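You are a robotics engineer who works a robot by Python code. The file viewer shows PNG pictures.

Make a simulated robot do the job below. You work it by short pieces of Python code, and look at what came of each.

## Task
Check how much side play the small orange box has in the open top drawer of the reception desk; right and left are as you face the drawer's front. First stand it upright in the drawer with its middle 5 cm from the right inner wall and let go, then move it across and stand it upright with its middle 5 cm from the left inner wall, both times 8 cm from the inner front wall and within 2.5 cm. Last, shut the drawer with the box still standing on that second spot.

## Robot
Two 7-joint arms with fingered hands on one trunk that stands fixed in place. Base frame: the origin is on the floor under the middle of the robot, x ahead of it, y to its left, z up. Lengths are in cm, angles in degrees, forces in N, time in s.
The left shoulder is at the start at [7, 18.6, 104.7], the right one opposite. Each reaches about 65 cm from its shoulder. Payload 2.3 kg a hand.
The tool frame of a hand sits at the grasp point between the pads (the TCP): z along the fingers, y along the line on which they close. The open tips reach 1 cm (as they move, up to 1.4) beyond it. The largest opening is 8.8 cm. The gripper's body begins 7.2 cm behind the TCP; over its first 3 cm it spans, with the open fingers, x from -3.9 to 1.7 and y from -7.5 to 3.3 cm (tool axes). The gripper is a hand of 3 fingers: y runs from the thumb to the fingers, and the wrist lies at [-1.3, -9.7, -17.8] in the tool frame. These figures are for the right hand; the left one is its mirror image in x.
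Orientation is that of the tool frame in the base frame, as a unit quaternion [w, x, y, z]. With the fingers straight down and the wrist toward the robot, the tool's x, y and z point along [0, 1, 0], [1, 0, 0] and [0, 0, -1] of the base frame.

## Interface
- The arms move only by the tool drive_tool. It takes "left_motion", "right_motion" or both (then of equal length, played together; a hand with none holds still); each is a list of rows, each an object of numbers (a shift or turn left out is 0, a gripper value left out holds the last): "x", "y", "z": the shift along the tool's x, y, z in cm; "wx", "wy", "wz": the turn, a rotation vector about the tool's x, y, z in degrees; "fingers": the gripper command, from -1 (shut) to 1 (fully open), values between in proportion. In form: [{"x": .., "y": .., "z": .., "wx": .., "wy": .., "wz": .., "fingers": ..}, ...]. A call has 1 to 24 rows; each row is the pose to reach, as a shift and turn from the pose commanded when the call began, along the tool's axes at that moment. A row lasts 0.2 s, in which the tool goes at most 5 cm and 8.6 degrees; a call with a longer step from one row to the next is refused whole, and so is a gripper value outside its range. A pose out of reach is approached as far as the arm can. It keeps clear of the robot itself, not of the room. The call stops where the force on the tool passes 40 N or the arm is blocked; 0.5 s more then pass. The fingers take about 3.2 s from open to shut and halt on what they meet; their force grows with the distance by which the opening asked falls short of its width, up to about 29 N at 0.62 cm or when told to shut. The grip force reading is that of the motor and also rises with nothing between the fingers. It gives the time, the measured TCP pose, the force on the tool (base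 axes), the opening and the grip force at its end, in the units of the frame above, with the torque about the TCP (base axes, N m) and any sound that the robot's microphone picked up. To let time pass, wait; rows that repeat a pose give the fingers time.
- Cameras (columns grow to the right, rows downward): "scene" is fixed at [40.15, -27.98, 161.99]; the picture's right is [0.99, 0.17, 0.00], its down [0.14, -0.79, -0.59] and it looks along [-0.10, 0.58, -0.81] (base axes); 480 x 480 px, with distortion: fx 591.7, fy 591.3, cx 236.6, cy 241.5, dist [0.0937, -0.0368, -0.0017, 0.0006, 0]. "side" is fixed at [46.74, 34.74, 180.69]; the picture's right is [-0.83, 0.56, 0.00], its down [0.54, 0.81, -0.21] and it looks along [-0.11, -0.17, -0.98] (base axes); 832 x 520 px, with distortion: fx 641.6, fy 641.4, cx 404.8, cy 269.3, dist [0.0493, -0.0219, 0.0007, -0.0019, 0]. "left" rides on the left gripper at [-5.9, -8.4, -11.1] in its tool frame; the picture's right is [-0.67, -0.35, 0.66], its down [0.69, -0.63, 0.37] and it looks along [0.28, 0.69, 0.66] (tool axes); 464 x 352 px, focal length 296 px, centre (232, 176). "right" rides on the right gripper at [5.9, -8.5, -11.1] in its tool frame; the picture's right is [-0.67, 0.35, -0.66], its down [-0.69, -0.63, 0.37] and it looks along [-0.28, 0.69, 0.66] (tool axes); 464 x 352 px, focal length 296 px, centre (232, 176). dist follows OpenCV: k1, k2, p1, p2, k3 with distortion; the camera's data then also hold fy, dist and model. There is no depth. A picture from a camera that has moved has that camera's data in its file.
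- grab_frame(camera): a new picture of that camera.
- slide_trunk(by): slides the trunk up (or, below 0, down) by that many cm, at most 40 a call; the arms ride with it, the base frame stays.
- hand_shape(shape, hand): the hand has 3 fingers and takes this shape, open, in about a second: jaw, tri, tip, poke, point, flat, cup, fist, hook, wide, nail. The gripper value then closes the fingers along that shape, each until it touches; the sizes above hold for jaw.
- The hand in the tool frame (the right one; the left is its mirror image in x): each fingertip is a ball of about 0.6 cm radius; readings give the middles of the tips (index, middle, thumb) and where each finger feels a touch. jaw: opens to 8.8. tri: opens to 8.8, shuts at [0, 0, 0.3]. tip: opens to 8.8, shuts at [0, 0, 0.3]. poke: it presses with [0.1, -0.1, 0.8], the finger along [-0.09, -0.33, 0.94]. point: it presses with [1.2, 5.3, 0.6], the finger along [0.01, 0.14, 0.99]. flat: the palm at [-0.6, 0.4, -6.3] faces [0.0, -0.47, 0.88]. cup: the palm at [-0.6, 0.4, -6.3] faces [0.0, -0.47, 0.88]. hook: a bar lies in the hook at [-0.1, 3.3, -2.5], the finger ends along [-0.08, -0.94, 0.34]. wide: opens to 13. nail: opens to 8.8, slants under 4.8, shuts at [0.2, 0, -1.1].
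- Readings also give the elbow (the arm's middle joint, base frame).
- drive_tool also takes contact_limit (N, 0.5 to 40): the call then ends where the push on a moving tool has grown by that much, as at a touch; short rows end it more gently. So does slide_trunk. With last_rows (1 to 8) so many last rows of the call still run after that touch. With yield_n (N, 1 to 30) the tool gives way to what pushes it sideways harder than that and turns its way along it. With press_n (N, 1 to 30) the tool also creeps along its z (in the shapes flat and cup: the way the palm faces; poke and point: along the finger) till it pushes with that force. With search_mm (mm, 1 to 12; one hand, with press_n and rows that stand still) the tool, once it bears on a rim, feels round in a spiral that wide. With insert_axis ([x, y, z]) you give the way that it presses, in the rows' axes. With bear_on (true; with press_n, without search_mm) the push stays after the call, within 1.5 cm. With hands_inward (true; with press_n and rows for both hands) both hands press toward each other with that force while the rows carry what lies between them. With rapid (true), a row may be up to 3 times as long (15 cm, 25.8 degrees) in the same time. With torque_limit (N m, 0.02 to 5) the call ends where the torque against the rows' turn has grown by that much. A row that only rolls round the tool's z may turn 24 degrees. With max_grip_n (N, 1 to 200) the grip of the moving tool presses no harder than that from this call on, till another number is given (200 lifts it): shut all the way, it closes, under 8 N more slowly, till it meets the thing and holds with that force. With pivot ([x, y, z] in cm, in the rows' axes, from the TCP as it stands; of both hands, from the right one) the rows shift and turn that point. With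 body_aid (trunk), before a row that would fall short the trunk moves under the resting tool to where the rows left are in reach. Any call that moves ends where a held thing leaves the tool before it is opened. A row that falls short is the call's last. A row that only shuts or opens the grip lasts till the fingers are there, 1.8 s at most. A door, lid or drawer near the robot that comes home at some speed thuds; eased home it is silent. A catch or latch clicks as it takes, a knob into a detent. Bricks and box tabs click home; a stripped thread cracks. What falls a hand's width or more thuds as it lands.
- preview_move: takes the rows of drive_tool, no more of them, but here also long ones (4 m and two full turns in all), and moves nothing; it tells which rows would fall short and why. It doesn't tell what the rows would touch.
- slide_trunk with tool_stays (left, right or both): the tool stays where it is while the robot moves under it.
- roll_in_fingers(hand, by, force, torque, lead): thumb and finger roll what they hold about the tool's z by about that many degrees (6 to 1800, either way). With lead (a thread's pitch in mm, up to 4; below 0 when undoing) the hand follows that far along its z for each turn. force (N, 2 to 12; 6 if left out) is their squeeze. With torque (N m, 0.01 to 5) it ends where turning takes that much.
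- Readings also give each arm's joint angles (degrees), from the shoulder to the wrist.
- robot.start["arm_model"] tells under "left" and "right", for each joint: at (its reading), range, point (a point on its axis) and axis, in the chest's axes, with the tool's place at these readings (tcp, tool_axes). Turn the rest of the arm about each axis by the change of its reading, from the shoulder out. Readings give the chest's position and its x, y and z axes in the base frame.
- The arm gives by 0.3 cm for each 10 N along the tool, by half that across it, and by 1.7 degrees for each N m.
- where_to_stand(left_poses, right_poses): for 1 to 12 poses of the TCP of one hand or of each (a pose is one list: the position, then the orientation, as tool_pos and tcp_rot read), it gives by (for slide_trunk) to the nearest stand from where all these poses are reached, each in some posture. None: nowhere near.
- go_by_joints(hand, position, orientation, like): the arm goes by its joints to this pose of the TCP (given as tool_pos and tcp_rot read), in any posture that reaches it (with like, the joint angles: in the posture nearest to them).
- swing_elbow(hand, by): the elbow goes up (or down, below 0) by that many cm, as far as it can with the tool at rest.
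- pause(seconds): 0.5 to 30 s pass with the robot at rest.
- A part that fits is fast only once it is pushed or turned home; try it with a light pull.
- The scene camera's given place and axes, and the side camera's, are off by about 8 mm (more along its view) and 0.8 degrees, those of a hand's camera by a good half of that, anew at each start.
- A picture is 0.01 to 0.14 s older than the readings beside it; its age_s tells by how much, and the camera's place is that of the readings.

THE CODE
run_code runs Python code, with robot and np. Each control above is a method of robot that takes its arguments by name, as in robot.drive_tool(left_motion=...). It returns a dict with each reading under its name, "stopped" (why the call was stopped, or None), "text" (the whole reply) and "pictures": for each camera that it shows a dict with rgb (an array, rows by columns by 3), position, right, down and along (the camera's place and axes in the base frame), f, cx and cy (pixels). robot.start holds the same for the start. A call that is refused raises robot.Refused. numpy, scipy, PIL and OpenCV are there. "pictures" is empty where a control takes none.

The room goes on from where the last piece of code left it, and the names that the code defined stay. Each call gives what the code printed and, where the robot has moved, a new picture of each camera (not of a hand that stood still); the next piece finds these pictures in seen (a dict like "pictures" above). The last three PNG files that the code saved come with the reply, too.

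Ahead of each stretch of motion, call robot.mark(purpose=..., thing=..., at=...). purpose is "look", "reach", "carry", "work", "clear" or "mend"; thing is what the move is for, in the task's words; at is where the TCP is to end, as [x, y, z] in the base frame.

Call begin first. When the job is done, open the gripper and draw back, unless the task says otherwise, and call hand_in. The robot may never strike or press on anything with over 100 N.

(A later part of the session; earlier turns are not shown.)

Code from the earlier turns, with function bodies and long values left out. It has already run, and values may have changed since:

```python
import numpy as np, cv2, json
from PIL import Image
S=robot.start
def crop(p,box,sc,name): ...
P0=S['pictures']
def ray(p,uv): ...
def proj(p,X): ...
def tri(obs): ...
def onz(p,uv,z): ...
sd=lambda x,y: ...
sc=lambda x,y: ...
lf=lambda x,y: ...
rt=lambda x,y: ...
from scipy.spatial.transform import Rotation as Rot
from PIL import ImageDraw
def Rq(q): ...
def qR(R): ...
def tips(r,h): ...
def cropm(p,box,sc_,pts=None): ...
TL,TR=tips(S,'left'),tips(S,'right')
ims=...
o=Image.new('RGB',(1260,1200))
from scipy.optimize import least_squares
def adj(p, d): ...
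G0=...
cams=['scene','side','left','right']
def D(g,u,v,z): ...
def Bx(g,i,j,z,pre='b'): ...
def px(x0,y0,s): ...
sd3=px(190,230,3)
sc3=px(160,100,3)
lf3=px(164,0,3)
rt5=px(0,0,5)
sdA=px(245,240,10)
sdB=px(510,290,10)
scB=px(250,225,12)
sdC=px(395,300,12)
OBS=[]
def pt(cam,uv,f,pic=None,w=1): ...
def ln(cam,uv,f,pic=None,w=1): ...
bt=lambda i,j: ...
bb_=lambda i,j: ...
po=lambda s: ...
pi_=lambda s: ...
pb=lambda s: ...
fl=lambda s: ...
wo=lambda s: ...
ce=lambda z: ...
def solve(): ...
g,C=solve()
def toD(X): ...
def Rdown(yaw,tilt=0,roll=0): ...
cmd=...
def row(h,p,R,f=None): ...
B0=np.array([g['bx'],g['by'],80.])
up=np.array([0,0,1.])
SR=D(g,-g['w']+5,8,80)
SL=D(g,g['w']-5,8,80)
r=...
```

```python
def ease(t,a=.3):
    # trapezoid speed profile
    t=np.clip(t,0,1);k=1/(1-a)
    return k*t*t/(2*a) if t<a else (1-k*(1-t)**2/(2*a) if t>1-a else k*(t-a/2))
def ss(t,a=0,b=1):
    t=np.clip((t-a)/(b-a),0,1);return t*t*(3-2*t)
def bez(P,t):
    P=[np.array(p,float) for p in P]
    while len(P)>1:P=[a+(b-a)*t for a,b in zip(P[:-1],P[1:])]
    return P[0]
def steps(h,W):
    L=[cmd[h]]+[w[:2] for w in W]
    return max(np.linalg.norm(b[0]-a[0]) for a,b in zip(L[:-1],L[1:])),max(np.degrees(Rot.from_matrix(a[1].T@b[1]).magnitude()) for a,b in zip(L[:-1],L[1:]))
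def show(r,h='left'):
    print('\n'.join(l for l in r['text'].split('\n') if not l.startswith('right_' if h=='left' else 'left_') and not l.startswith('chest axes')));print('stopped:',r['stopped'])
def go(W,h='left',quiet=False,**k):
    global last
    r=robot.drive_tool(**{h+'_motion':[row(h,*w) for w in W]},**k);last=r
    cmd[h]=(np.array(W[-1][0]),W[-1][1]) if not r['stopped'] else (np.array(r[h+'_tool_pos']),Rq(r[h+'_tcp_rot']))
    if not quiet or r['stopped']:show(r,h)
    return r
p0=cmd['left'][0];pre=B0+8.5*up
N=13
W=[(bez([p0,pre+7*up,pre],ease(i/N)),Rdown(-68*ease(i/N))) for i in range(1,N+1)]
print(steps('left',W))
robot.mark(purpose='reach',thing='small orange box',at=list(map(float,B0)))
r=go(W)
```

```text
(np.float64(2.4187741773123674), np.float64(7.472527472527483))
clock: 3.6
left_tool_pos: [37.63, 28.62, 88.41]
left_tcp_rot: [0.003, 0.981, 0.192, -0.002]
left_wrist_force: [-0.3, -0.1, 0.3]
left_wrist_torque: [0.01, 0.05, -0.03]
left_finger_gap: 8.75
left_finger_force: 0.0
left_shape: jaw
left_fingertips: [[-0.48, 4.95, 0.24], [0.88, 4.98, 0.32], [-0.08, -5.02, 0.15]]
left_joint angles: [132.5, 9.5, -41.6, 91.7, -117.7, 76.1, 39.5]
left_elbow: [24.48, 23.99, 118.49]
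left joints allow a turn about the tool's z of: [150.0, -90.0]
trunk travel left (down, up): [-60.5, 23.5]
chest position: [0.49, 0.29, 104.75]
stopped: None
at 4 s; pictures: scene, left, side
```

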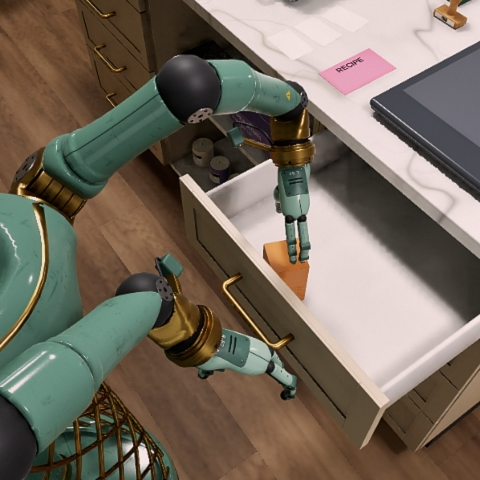

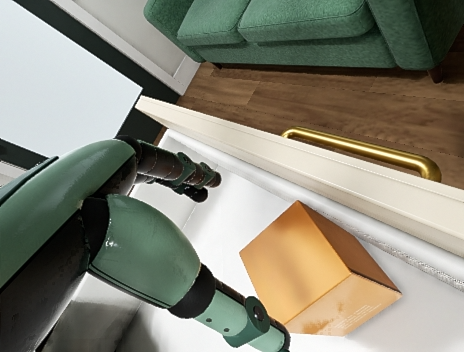

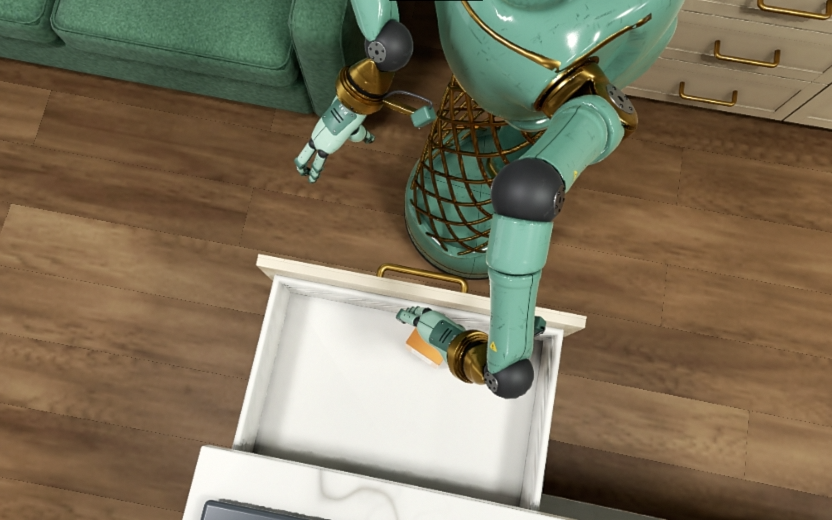

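```python
P1=dict(seen);r1=last
pts=np.array([Bx(g,i,j,z) for i in(-1,1) for j in(-1,1) for z in (g['zB'],g['zf'])]+[po(-1)(g),pi_(-1)(g),D(g,-g['w'],0,g['zf']),D(g,-g['hu'],g['hv'],g['hz']),D(g,g['hu'],g['hv'],g['hz'])]+list(tips(last,'left')))
cropm(adj(P1['left'],C['left']),(120,80,464,352),4,pts).save('a.png')
crop(P1['side'],(510,290,610,380),10,'b.png')
```

```text
at 4 s; pictures: a.png, b.png
```

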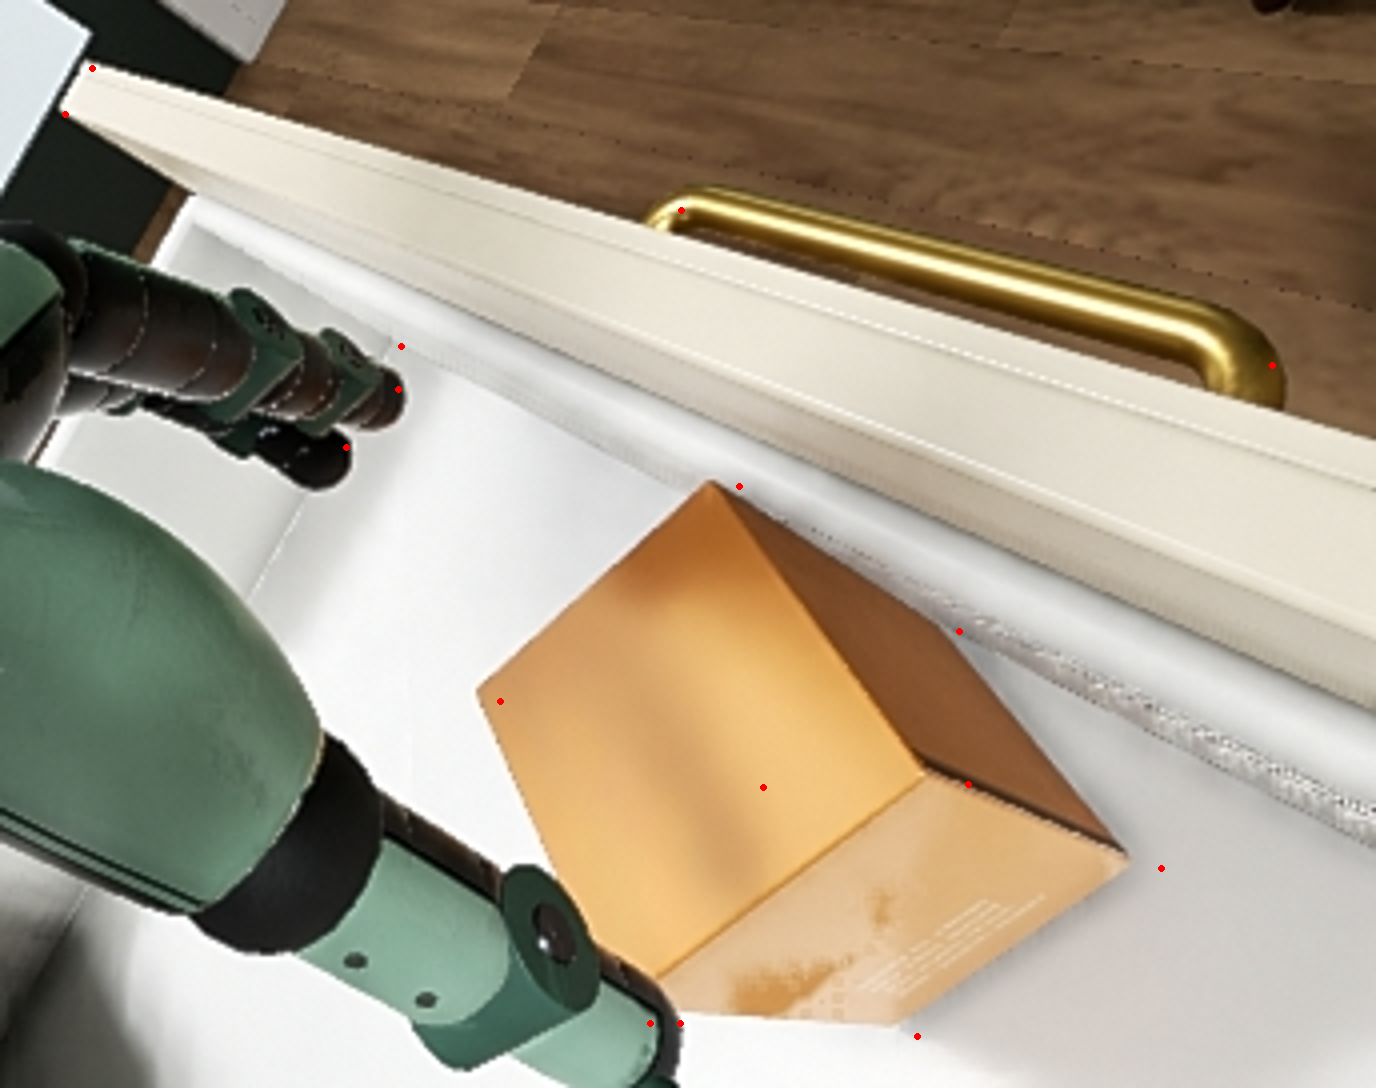

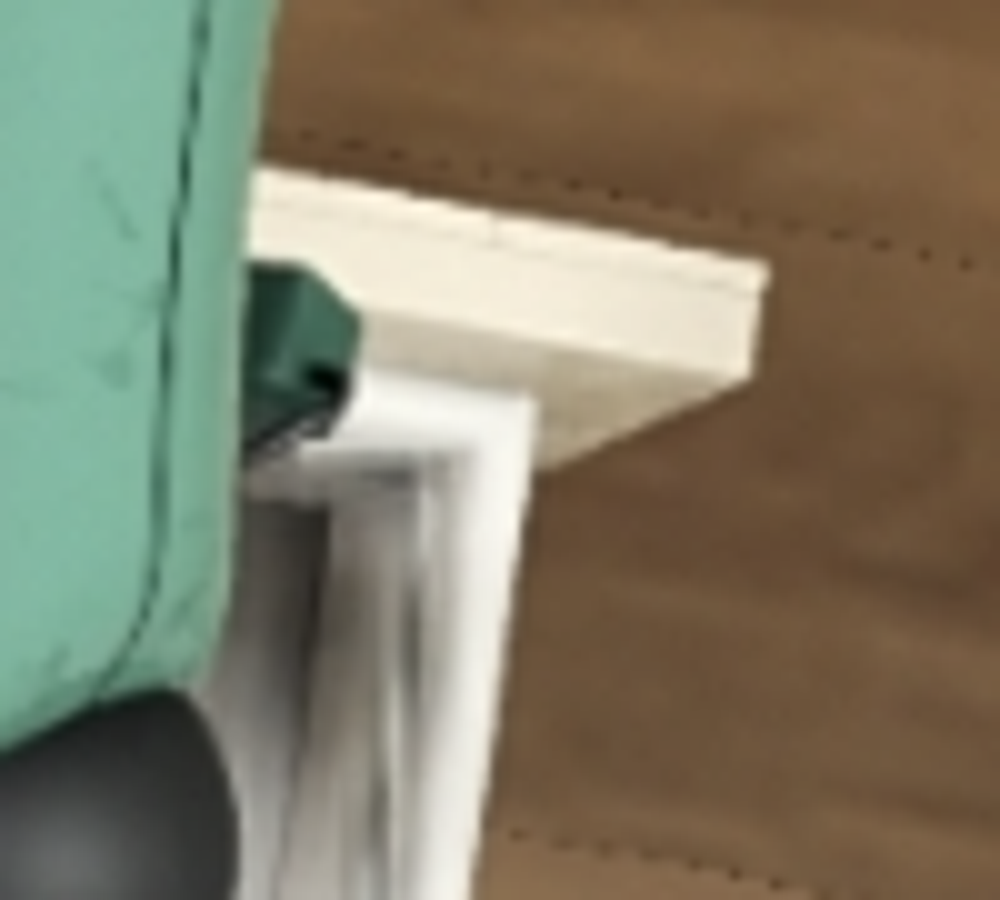

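```python
l4=px(120,80,4);pc=P1['left']
pt('left',l4(712,480),bt(-1,-1),pc);pt('left',l4(476,691),bt(1,-1),pc);pt('left',l4(925,770),bt(-1,1),pc)
pt('left',l4(1131,856),bb_(-1,1),pc);pt('left',l4(896,1026),bb_(1,1),pc);pt('left',l4(938,624),bb_(-1,-1),pc,w=.4)
pt('left',l4(85,59),po(-1),pc);pt('left',l4(59,109),pi_(-1),pc)
pt('left',l4(394,340),lambda g:D(g,-g['w'],0,g['zf']),pc,w=.7);pt('left',l4(192,194),lambda g:D(g,-g['w']-g['t'],-g['t'],g['zw']),pc,w=.7)
ln('left',l4(258,583),fl(-1),pc)
ln('left',l4(1370,437),lambda g:(po(-1)(g),po(1)(g)),pc,w=.5);ln('left',l4(1370,635),lambda g:(pi_(-1)(g),pi_(1)(g)),pc,w=.5)
ln('left',l4(1370,708),lambda g:(D(g,-9,-g['t'],g['zw']),D(g,9,-g['t'],g['zw'])),pc,w=.5)
ln('left',l4(1370,845),lambda g:(D(g,-9,0,g['zf']),D(g,9,0,g['zf'])),pc,w=.5)
hl=lambda g:(D(g,-5,g['hv2'],g['hz']),D(g,5,g['hv2'],g['hz']))
G0.update(g);G0['hv2']=-6.3
ln('left',l4(800,227),hl,pc,w=.5);ln('left',l4(1130,313),hl,pc,w=.5);ln('side',sd3(700,129),hl);ln('scene',sc3(265,655),hl)
T1=tips(r1,'left')
pt('left',l4(374,398),lambda g:T1[0],pc,w=.5);pt('left',l4(320,458),lambda g:T1[1],pc,w=.5)
g,C=solve()
print(toD([g['bx'],g['by'],0]),D(g,-g['w']+5,8,g['zf']),D(g,g['w']-5,8,g['zf']))
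print(toD(T1))
```

```text
scene p [381.83 407.83] [-1.8 -0.2]
scene p [388.83 400.5 ] [ 1.2 -0.4]
side l [536.17 510.5 ] [-1.3]
scene p [275.5  346.17] [-2.1 -0.7]
side p [462.83 281.17] [1.2 1.5]
side p [367.33 139.  ] [ 1.3 -0.4]
{'ox': ((37.29), (0.05)), 'oy': ((23.18), (0.06)), 'yaw': ((45.06), (0.12)), 'w': ((21.66), (0.06)), 'zf': ((72.47), (0.13)), 'zw': ((82.08), (0.12)), 't': ((1.03), (0.05)), 'W': ((24.71), (0.06)), 'zt': ((86.63), (0.09)), 'zb': ((69.39), (0.21)), 'tp': ((1.76), (0.04)), 'bx': ((37.8), (0.04)), 'by': ((28.35), (0.04)), 'byaw': ((22.45), (0.25)), 'ba': ((3.02), (0.02)), 'bb': ((3.0), (0.02)), 'zB': ((82.77), (0.09)), 'hv': ((-5.96), (0.11)), 'hu': ((6.75), (0.1)), 'hz': ((78.34), (0.18)), 'cv': ((25.03), (0.1)), 'cu': ((-24.83), (0.12)), 'cz': ((89.97), (0.18)), 'czb': ((87.14), (0.14)), 'hv2': ((-6.34), (0.07))}
{'scene': array([ 0.26, -0.61,  0.53, -0.14, -0.55,  0.33]), 'side': array([-0.19,  0.21,  0.47,  0.15, -0.08,  0.4 ]), 'left': array([ 0.45, -0.69, -0.68,  0.42, -0.21, -0.23]), 'right': array([-0.12,  0.05, -0.08,  0.04, -0.18, -0.19])} 51.390644405802924
[3.3  4.02 0.  ] [54.73 17.08 72.47] [31.16 40.61 72.47]
[[-0.77  1.72 88.2 ]
 [-1.33  2.96 88.11]
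 [ 8.26  5.97 88.23]]
at 4 s; pictures: none, as the robot has not moved
```

```python
cmd['left']=(np.array(last['left_tool_pos']),Rq(last['left_tcp_rot']))
yg=g['byaw']-90;Rg=Rdown(yg)
Pg=np.array([g['bx'],g['by'],80.2])+0.1*Rg[:,0]
p0=cmd['left'][0];N=7
W=[(bez([p0,Pg+4*up,Pg],ease(i/N)),Rg,0.86) for i in range(1,N+1)]
robot.mark(purpose='reach',thing='small orange box',at=list(map(float,Pg)))
r=go(W)
if not r['stopped'] and np.linalg.norm(r['left_wrist_force'])<3:
    r=go([(Pg,Rg,-1)],max_grip_n=12)
```

```text
clock: 5.5
left_tool_pos: [38.0, 28.43, 80.2]
left_tcp_rot: [-0.001, 0.982, 0.191, 0.002]
left_wrist_force: [-0.4, -0.7, 1.1]
left_wrist_torque: [0.0, -0.01, -0.02]
left_finger_gap: 8.15
left_finger_force: 0.0
left_shape: jaw
left_fingertips: [[-0.42, 4.61, 0.34], [0.93, 4.64, 0.33], [0.03, -4.83, 0.22]]
left_touch: [-, -, [-0.15, -3.22, -2.52]]
left_joint angles: [119.8, 15.0, -33.5, 89.6, -111.5, 66.1, 30.7]
left_elbow: [26.93, 25.55, 113.86]
left joints allow a turn about the tool's z of: [150.0, -120.0]
trunk travel left (down, up): [-60.5, 23.5]
chest position: [0.47, 0.29, 104.7]
stopped: None
clock: 7.4
left_tool_pos: [38.05, 28.4, 80.23]
left_tcp_rot: [0.0, 0.982, 0.191, 0.002]
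left_wrist_force: [-0.9, -0.5, 1.7]
left_mean force: [-0.05, -0.22, 0.78]
left_wrist_torque: [-0.03, -0.01, -0.01]
left_finger_gap: 6.92
left_finger_force: 12.1
left_shape: jaw
left_fingertips: [[-0.48, 3.7, 0.49], [1.0, 3.3, 0.25], [-0.04, -3.65, 0.37]]
left_touch: [[-0.68, 3.0, -2.53], [0.93, 2.94, 0.28], [-0.12, -3.15, -2.67]]
left_joint angles: [119.7, 15.0, -33.4, 89.4, -111.5, 66.2, 30.9]
left_elbow: [26.76, 25.87, 113.65]
left joints allow a turn about the tool's z of: [150.0, -120.0]
trunk travel left (down, up): [-60.5, 23.5]
chest position: [0.45, 0.27, 104.7]
stopped: None
at 7 s; pictures: scene, left, side
```

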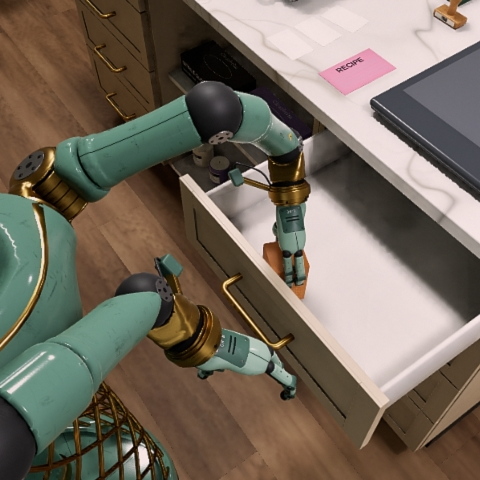

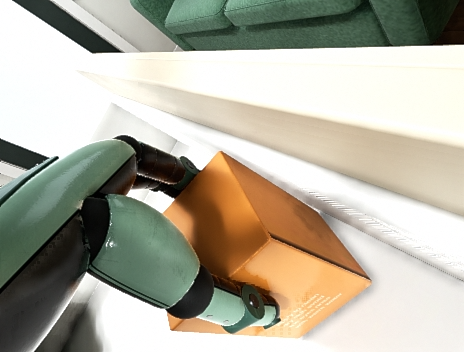

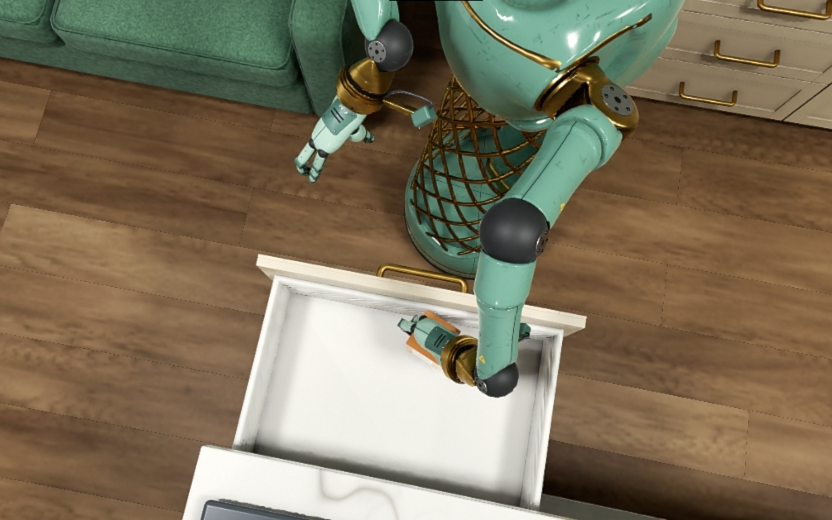

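```python
P2=dict(seen);r2=last
Vd=D(g,0,1,0)-D(g,0,0,0);Ud=D(g,1,0,0)-D(g,0,0,0)
SR=D(g,-g['w']+5,8,80.2);SL=D(g,g['w']-5,8,80.2)
robot.mark(purpose='carry',thing='small orange box',at=list(map(float,SR)))
p0=cmd['left'][0];p1=p0+2.5*up+1.5*Vd;N=4
r=go([(bez([p0,p0+1.8*up+0.1*Vd,p1],ease(i/N)),Rg) for i in range(1,N+1)])
```

```text
clock: 8.7
left_tool_pos: [39.03, 29.39, 82.56]
left_tcp_rot: [-0.001, 0.982, 0.191, 0.002]
left_wrist_force: [0.3, 1.0, -1.4]
left_wrist_torque: [0.0, -0.01, 0.0]
left_finger_gap: 6.93
left_finger_force: 12.7
left_shape: jaw
left_fingertips: [[-0.54, 3.83, 0.48], [0.92, 3.24, 0.35], [-0.09, -3.77, 0.33]]
left_touch: [[-0.69, 2.89, -2.41], [0.93, 2.79, 0.33], [-0.03, -3.2, -2.62]]
left_joint angles: [121.8, 14.6, -36.2, 85.2, -114.1, 70.6, 36.0]
left_elbow: [26.39, 25.81, 114.62]
left joints allow a turn about the tool's z of: [160.0, -110.0]
trunk travel left (down, up): [-60.5, 23.5]
chest position: [0.54, 0.31, 104.59]
stopped: None
at 9 s; pictures: scene, left, side
```

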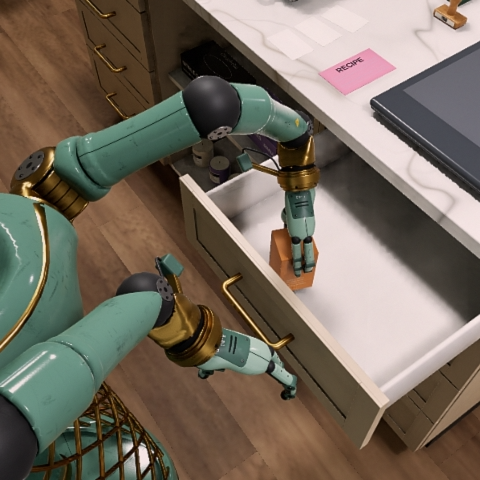

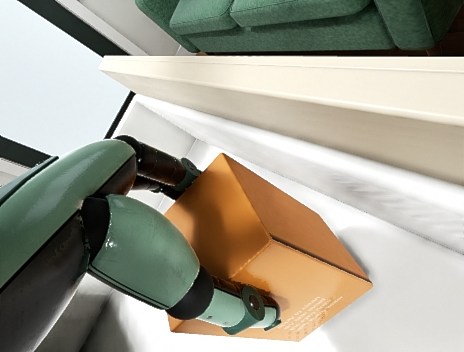

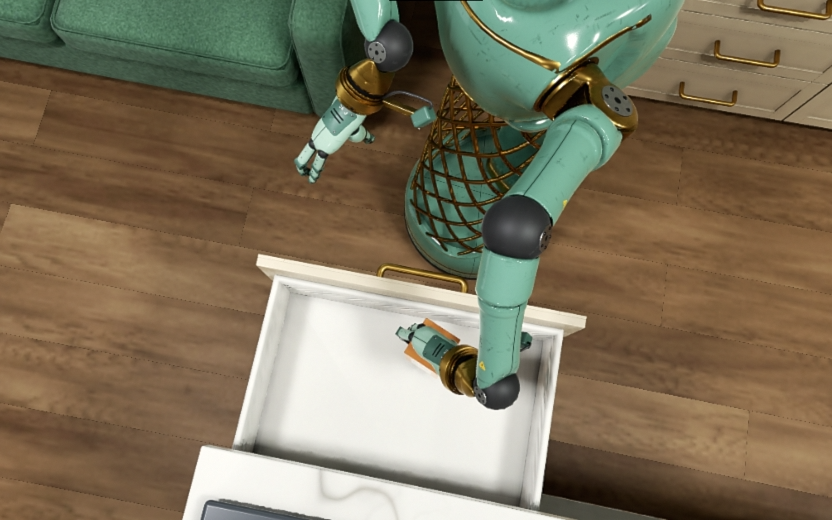

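```python
P3=dict(seen);r3=last
def boxpts(c,R): return np.array([c+R@np.array([i*3.01,j*3.0,z]) for i in(-1,1) for j in(-1,1) for z in (-5.15,5.15)])
def pose(r,h='left'): return np.array(r[h+'_tool_pos']),Rq(r[h+'_tcp_rot'])
pA,RA=pose(r2);cb=np.array([g['bx'],g['by'],(g['zB']+g['zf'])/2])
off=RA.T@(cb-pA);print(off)
pB,RB=pose(r3)
cropm(adj(P3['left'],C['left']),(140,130,400,352),5,boxpts(pB+RB@off,RB)).save('a.png')
p0=cmd['left'][0];R45=Rdown(g['yaw'])
o45=R45@off;o45[2]=0
eR=SR-o45+1.2*up
N=20
W=[(bez([p0,p0+3.5*Vd-2*Ud+.3*up,eR+2.2*up+2*Ud+.5*Vd,eR],ease(i/N,.25)),Rdown(yg+(g['yaw']-yg)*ease(i/(N-1),.25))) for i in range(1,N+1)]
print(steps('left',W));print(np.array([toD(w[0]) for w in W]))
print(robot.preview_move(left_motion=[row('left',*w) for w in W])['text'])
```

```text
[-0.26 -0.05  2.61]
(np.float64(1.7615862814078072), np.float64(7.902044328968857))
[[  3.22   5.68  82.71]
 [  3.07   5.88  82.72]
 [  2.76   6.2   82.76]
 [  2.19   6.59  82.8 ]
 [  1.25   7.04  82.86]
 [ -0.02   7.45  82.92]
 [ -1.49   7.77  82.97]
 [ -3.1    8.03  83.  ]
 [ -4.81   8.21  83.01]
 [ -6.57   8.33  82.99]
 [ -8.32   8.4   82.93]
 [-10.03   8.42  82.84]
 [-11.64   8.41  82.71]
 [-13.11   8.36  82.52]
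 [-14.38   8.29  82.28]
 [-15.32   8.21  82.01]
 [-15.89   8.14  81.77]
 [-16.21   8.09  81.57]
 [-16.35   8.06  81.44]
 [-16.39   8.05  81.4 ]]
every row is in reach
left fingertips at the last pose, as now bent (base frame): [[57.7, 19.6, 80.9], [56.3, 20.2, 81.0], [52.0, 14.6, 81.0]]
at 9 s; pictures: scene, side, a.png
```

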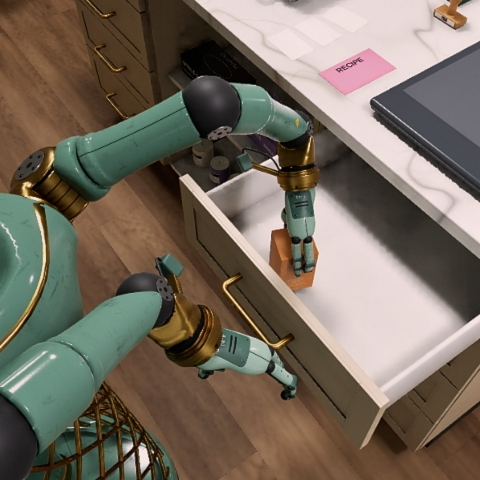

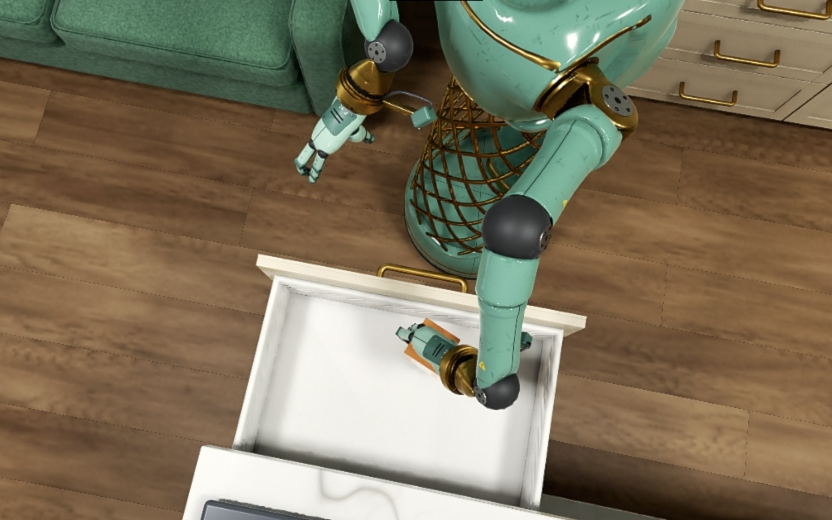

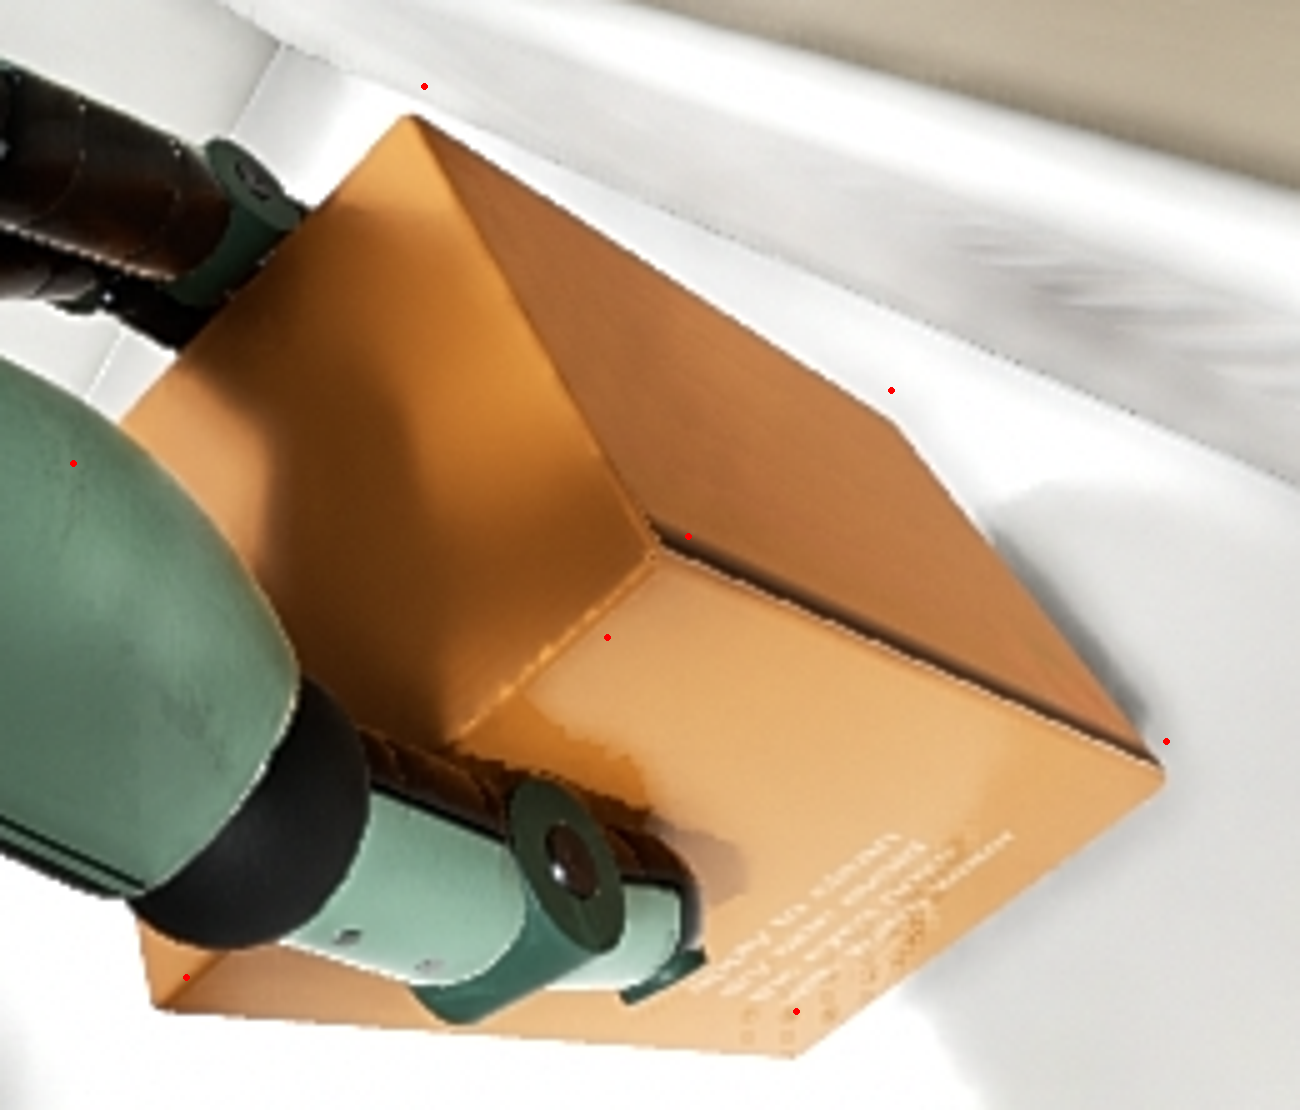

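```python
def fitbox(pic,obs,r,x0=np.zeros(6)):
    p,R=pose(r);cam=adj(pic,C['left'])
    def f(x):
        Q=boxpts(p+R@(x[:3]+[0,0,2.6]),R@Rot.from_rotvec(np.radians(x[3:])).as_matrix())
        return np.concatenate([proj(cam,Q[i])[0]-uv for i,uv in obs])
    s=least_squares(f,x0);print('box in hand',s.x,'res',np.abs(s.fun).max());return s.x
l5=px(140,130,5)
xb=fitbox(P3['left'],[(0,l5(657,543)),(1,l5(1168,776)),(2,l5(410,110)),(3,l5(892,420)),(4,l5(153,1008)),(5,l5(795,1059))],r3)
off=xb[:3]+[0,0,2.6]
o45=R45@off;o45[2]=0
eR=SR-o45+1.2*up
W=[(bez([p0,p0+3.5*Vd-2*Ud+.3*up,eR+2.2*up+2*Ud+.5*Vd,eR],ease(i/N,.25)),Rdown(yg+(g['yaw']-yg)*ease(i/(N-1),.25))) for i in range(1,N+1)]
assert np.linalg.norm(o45)<.7
robot.mark(purpose='carry',thing='small orange box',at=list(map(float,SR-o45)))
r=go(W);print(toD(r['left_tool_pos']))
```

```text
box in hand [-0.04 -0.34 -0.15  1.98  0.19 -1.17] res 0.8312355180654833
clock: 13.7
left_tool_pos: [55.08, 17.28, 81.36]
left_tcp_rot: [-0.001, 0.383, 0.924, 0.0]
left_wrist_force: [-0.2, 0.5, -1.5]
left_wrist_torque: [-0.01, -0.03, -0.03]
left_finger_gap: 7.01
left_finger_force: 12.1
left_shape: jaw
left_fingertips: [[-0.47, 3.91, 0.55], [0.92, 3.24, 0.35], [0.02, -3.91, 0.3]]
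left_touch: [[-0.57, 2.94, -2.43], [0.95, 2.84, 0.34], [-0.1, -3.23, -2.51]]
left_joint angles: [110.4, -7.4, 8.3, 57.8, -56.1, -42.8, 93.3]
left_elbow: [28.92, 15.28, 110.35]
left joints allow a turn about the tool's z of: [50.0, -20.0]
trunk travel left (down, up): [-60.5, 23.5]
chest position: [0.68, 0.13, 104.58]
stopped: None
[-16.76   8.39  81.36]
at 14 s; pictures: scene, left, side
```

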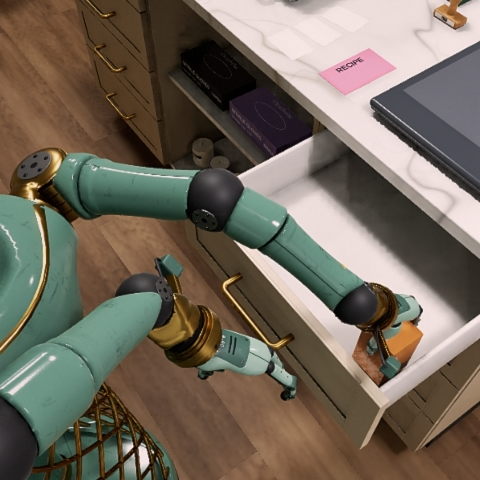

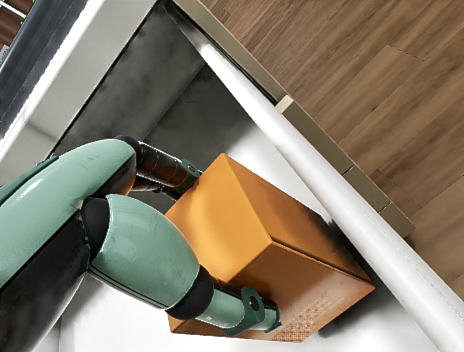

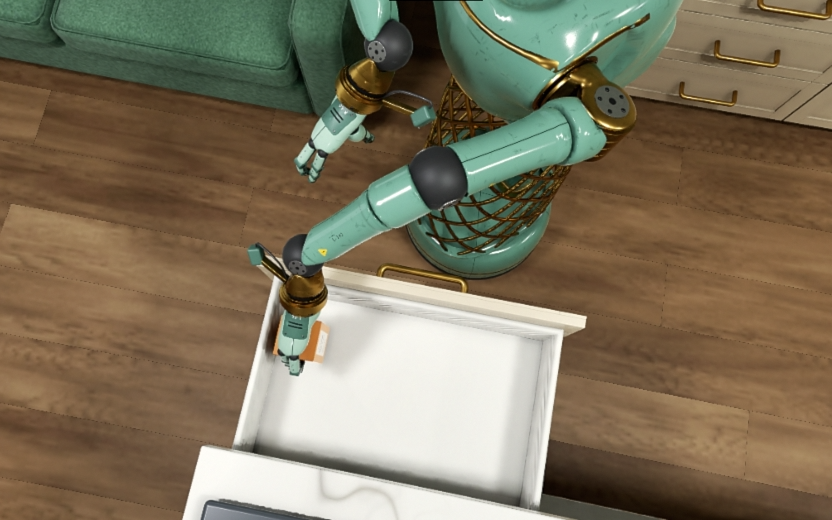

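```python
P4=dict(seen);r4=last
def boxworld(r,x):
    p,R=pose(r);return p+R@(x[:3]+[0,0,2.6]),R@Rot.from_rotvec(np.radians(x[3:])).as_matrix()
wall=np.array([D(g,u,v,z) for v in range(0,26,3) for u,z in((-g['w'],g['zf']),(-g['w']-g['t'],g['zw']))])
cropm(adj(P4['left'],C['left']),(140,100,440,352),4,np.r_[boxpts(*boxworld(r4,xb)),wall]).save('a.png')
```

```text
at 14 s; pictures: a.png
```

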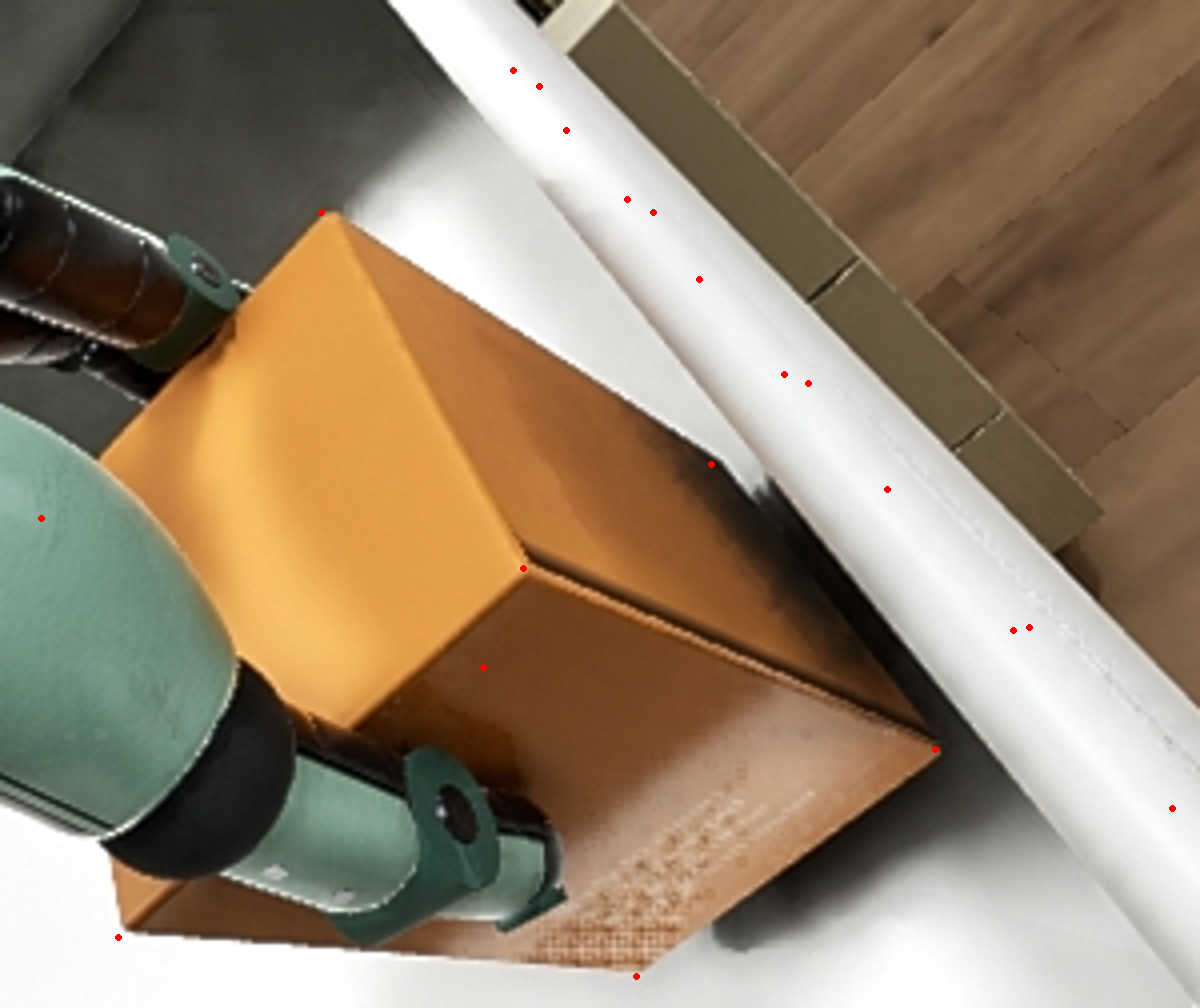

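```python
l4b=px(140,100,4)
xb=fitbox(P4['left'],[(0,l4b(528,561)),(1,l4b(942,749)),(2,l4b(331,207)),(3,l4b(720,460)),(4,l4b(124,930)),(5,l4b(642,972))],r4)
def handfor(c,x):
    Rh=R45@Rot.from_rotvec(np.radians(x[3:])).as_matrix().T
    return c-Rh@(x[:3]+[0,0,2.6]),Rh
cR=D(g,-g['w']+5,8,g['zf']+5.15)
ph,Rh=handfor(cR,xb);print(toD(ph))
cmd['left']=pose(last)
p0=cmd['left'][0]
W=[(ph+dz*up,Rh) for dz in (0.7,0.4,0.2,0.05,-0.1,-0.25,-0.4,-0.55)]
robot.mark(purpose='carry',thing='small orange box',at=list(map(float,ph)))
r=go(W,contact_limit=2.5);print(toD(r['left_tool_pos']))
```

```text
box in hand [-0.14 -0.33 -0.11  2.26  0.03 -0.71] res 0.4826135899468227
[-16.52   8.23  80.12]
clock: 15.5
left_tool_pos: [54.73, 17.25, 80.14]
left_tcp_rot: [0.007, 0.387, 0.922, 0.018]
left_wrist_force: [-0.6, 0.6, -0.9]
left_wrist_torque: [-0.02, 0.05, -0.01]
left_finger_gap: 7.0
left_finger_force: 11.9
left_shape: jaw
left_fingertips: [[-0.49, 3.97, 0.53], [0.92, 3.24, 0.35], [0.02, -3.91, 0.3]]
left_touch: [[-0.54, 2.94, -2.42], [0.86, 2.84, 0.37], [-0.1, -3.32, -2.6]]
left_joint angles: [110.0, -10.1, 4.6, 61.3, -58.5, -39.0, 99.5]
left_elbow: [28.83, 14.35, 110.11]
left joints allow a turn about the tool's z of: [50.0, -20.0]
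trunk travel left (down, up): [-60.4, 23.6]
chest position: [0.66, 0.11, 104.58]
stopped in row 6 (left hand): the force on the tool changed by as much as was asked; the commanded pose now lies on the row's line, as far along as the tool got
stopped: stopped in row 6 (left hand): the force on the tool changed by as much as was asked; the commanded pose now lies on the row's line, as far along as the tool got
[-16.53   8.12  80.14]
at 15 s; pictures: scene, left, side
```

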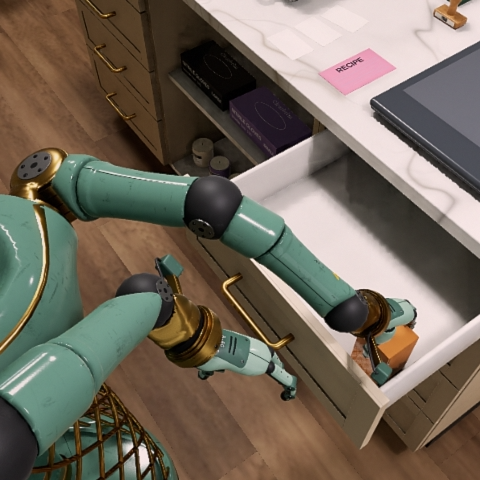

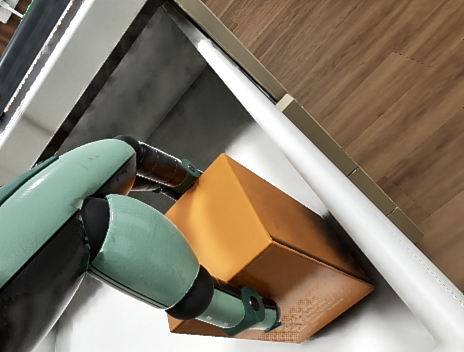

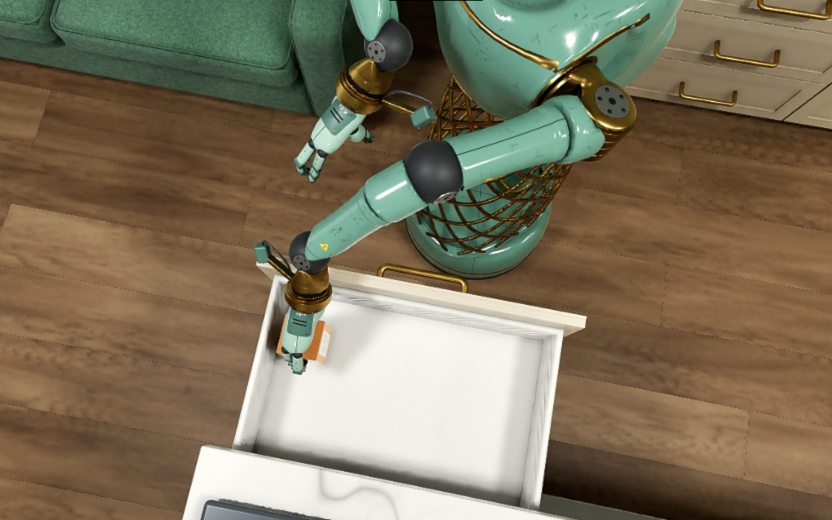

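```python
p0,R0=cmd['left']
pu=D(g,-g['w']+5,7.9,85.6)
Wup=[(p0+(pu-p0)*ease(i/4),Rdown(g['yaw'],tilt=-2.2*(1-ease(i/4))),1) for i in range(1,5)]
print(robot.preview_move(left_motion=[row('left',*w) for w in Wup])['text'])
robot.mark(purpose='clear',thing='small orange box',at=list(map(float,pu)))
r=go([(p0,R0,1)])
if not r['stopped'] and r['left_finger_gap']>8.4:
    r=go(Wup)
```

```text
every row is in reach
left fingertips at the last pose, as now bent (base frame): [[57.8, 19.6, 85.2], [56.3, 20.0, 85.3], [51.9, 14.4, 85.3]]
clock: 17.0
left_tool_pos: [54.76, 17.33, 80.21]
left_tcp_rot: [0.008, 0.387, 0.922, 0.02]
left_wrist_force: [-0.3, -0.3, 0.2]
left_mean force: [-0.12, -0.05, -0.22]
left_wrist_torque: [-0.04, -0.01, 0.01]
left_finger_gap: 8.8
left_finger_force: 0.1
left_shape: jaw
left_fingertips: [[-0.49, 4.83, 0.21], [0.89, 4.96, 0.34], [0.01, -5.11, 0.16]]
left_joint angles: [110.1, -10.2, 4.5, 61.6, -58.6, -38.7, 99.9]
left_elbow: [28.94, 14.7, 110.11]
left joints allow a turn about the tool's z of: [50.0, -20.0]
trunk travel left (down, up): [-60.4, 23.6]
chest position: [0.48, 0.09, 104.67]
stopped: None
clock: 18.3
left_tool_pos: [54.67, 17.11, 85.65]
left_tcp_rot: [0.001, 0.383, 0.924, 0.003]
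left_wrist_force: [0.2, 0.0, 0.6]
left_wrist_torque: [0.01, 0.0, -0.02]
left_finger_gap: 8.8
left_finger_force: 0.1
left_shape: jaw
left_fingertips: [[-0.49, 4.83, 0.21], [0.89, 4.96, 0.34], [0.01, -5.11, 0.16]]
left_joint angles: [118.9, -7.2, 9.4, 62.9, -53.4, -45.2, 90.5]
left_elbow: [27.77, 15.26, 113.34]
left joints allow a turn about the tool's z of: [100.0, -20.0]
trunk travel left (down, up): [-60.4, 23.6]
chest position: [0.49, 0.09, 104.67]
stopped: None
at 18 s; pictures: scene, left, side
```

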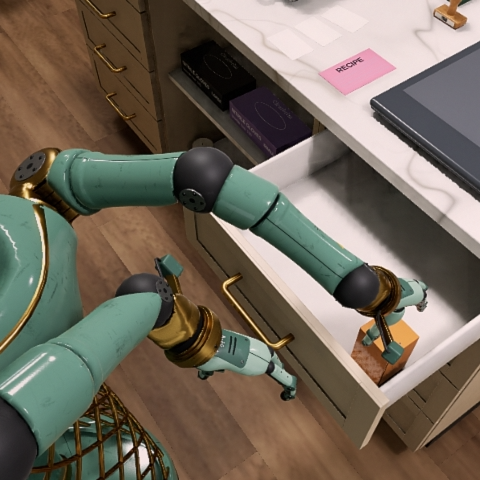

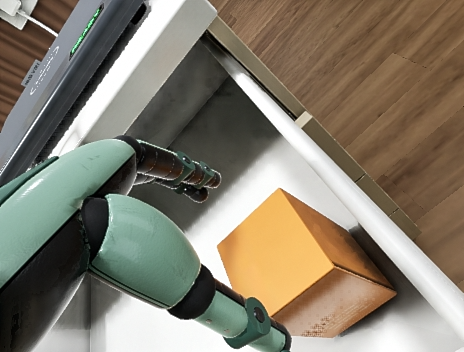

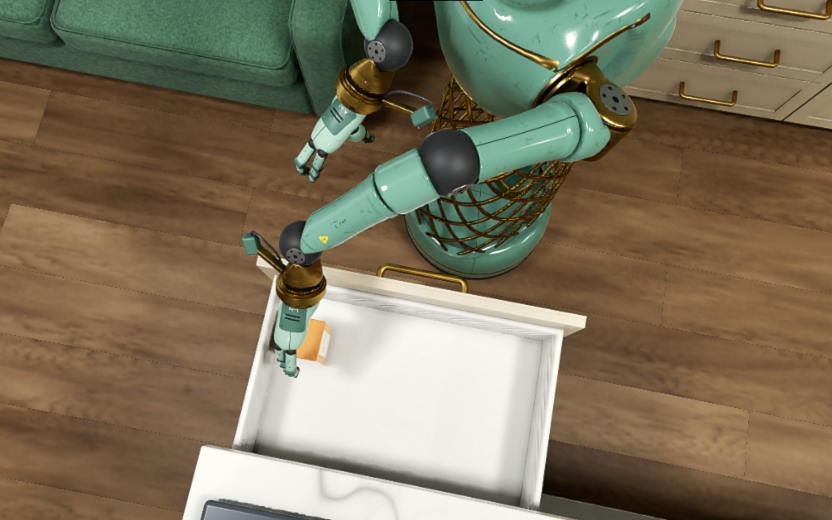

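```python
P5=dict(seen);r5=last
def fitstand(obs,x0):
    def f(x):
        Q=boxpts(D(g,x[0],x[1],g['zf']+5.15),Rdown(x[2]))
        return np.concatenate([proj(cam,Q[i])[0]-uv for cam,i,uv in obs])
    s=least_squares(f,x0);print('u,v,yaw',s.x,'from right',s.x[0]+g['w'],'from left',g['w']-s.x[0],'res',np.abs(s.fun).max());return s.x
cl=adj(P5['left'],C['left'])
xs=fitstand([(cl,0,(334,265)),(cl,1,(396.5,293)),(cl,2,(279,187)),(cl,6,(216,245))],[-16.6,8,45])
Q=boxpts(D(g,xs[0],xs[1],g['zf']+5.15),Rdown(xs[2]))
cropm(cl,(190,160,430,352),4,Q).save('a.png')
cropm(adj(P5['side'],C['side']),(245,270,365,390),8,np.r_[Q,[D(g,0,0,g['zf']),D(g,-9,-g['t']-g['tp'],g['zt'])]]).save('b.png')
```

```text
u,v,yaw [-16.63   8.04  44.88] from right 5.027421262755663 from left 38.28512371283797 res 1.0404920023840987
at 18 s; pictures: a.png, b.png
```

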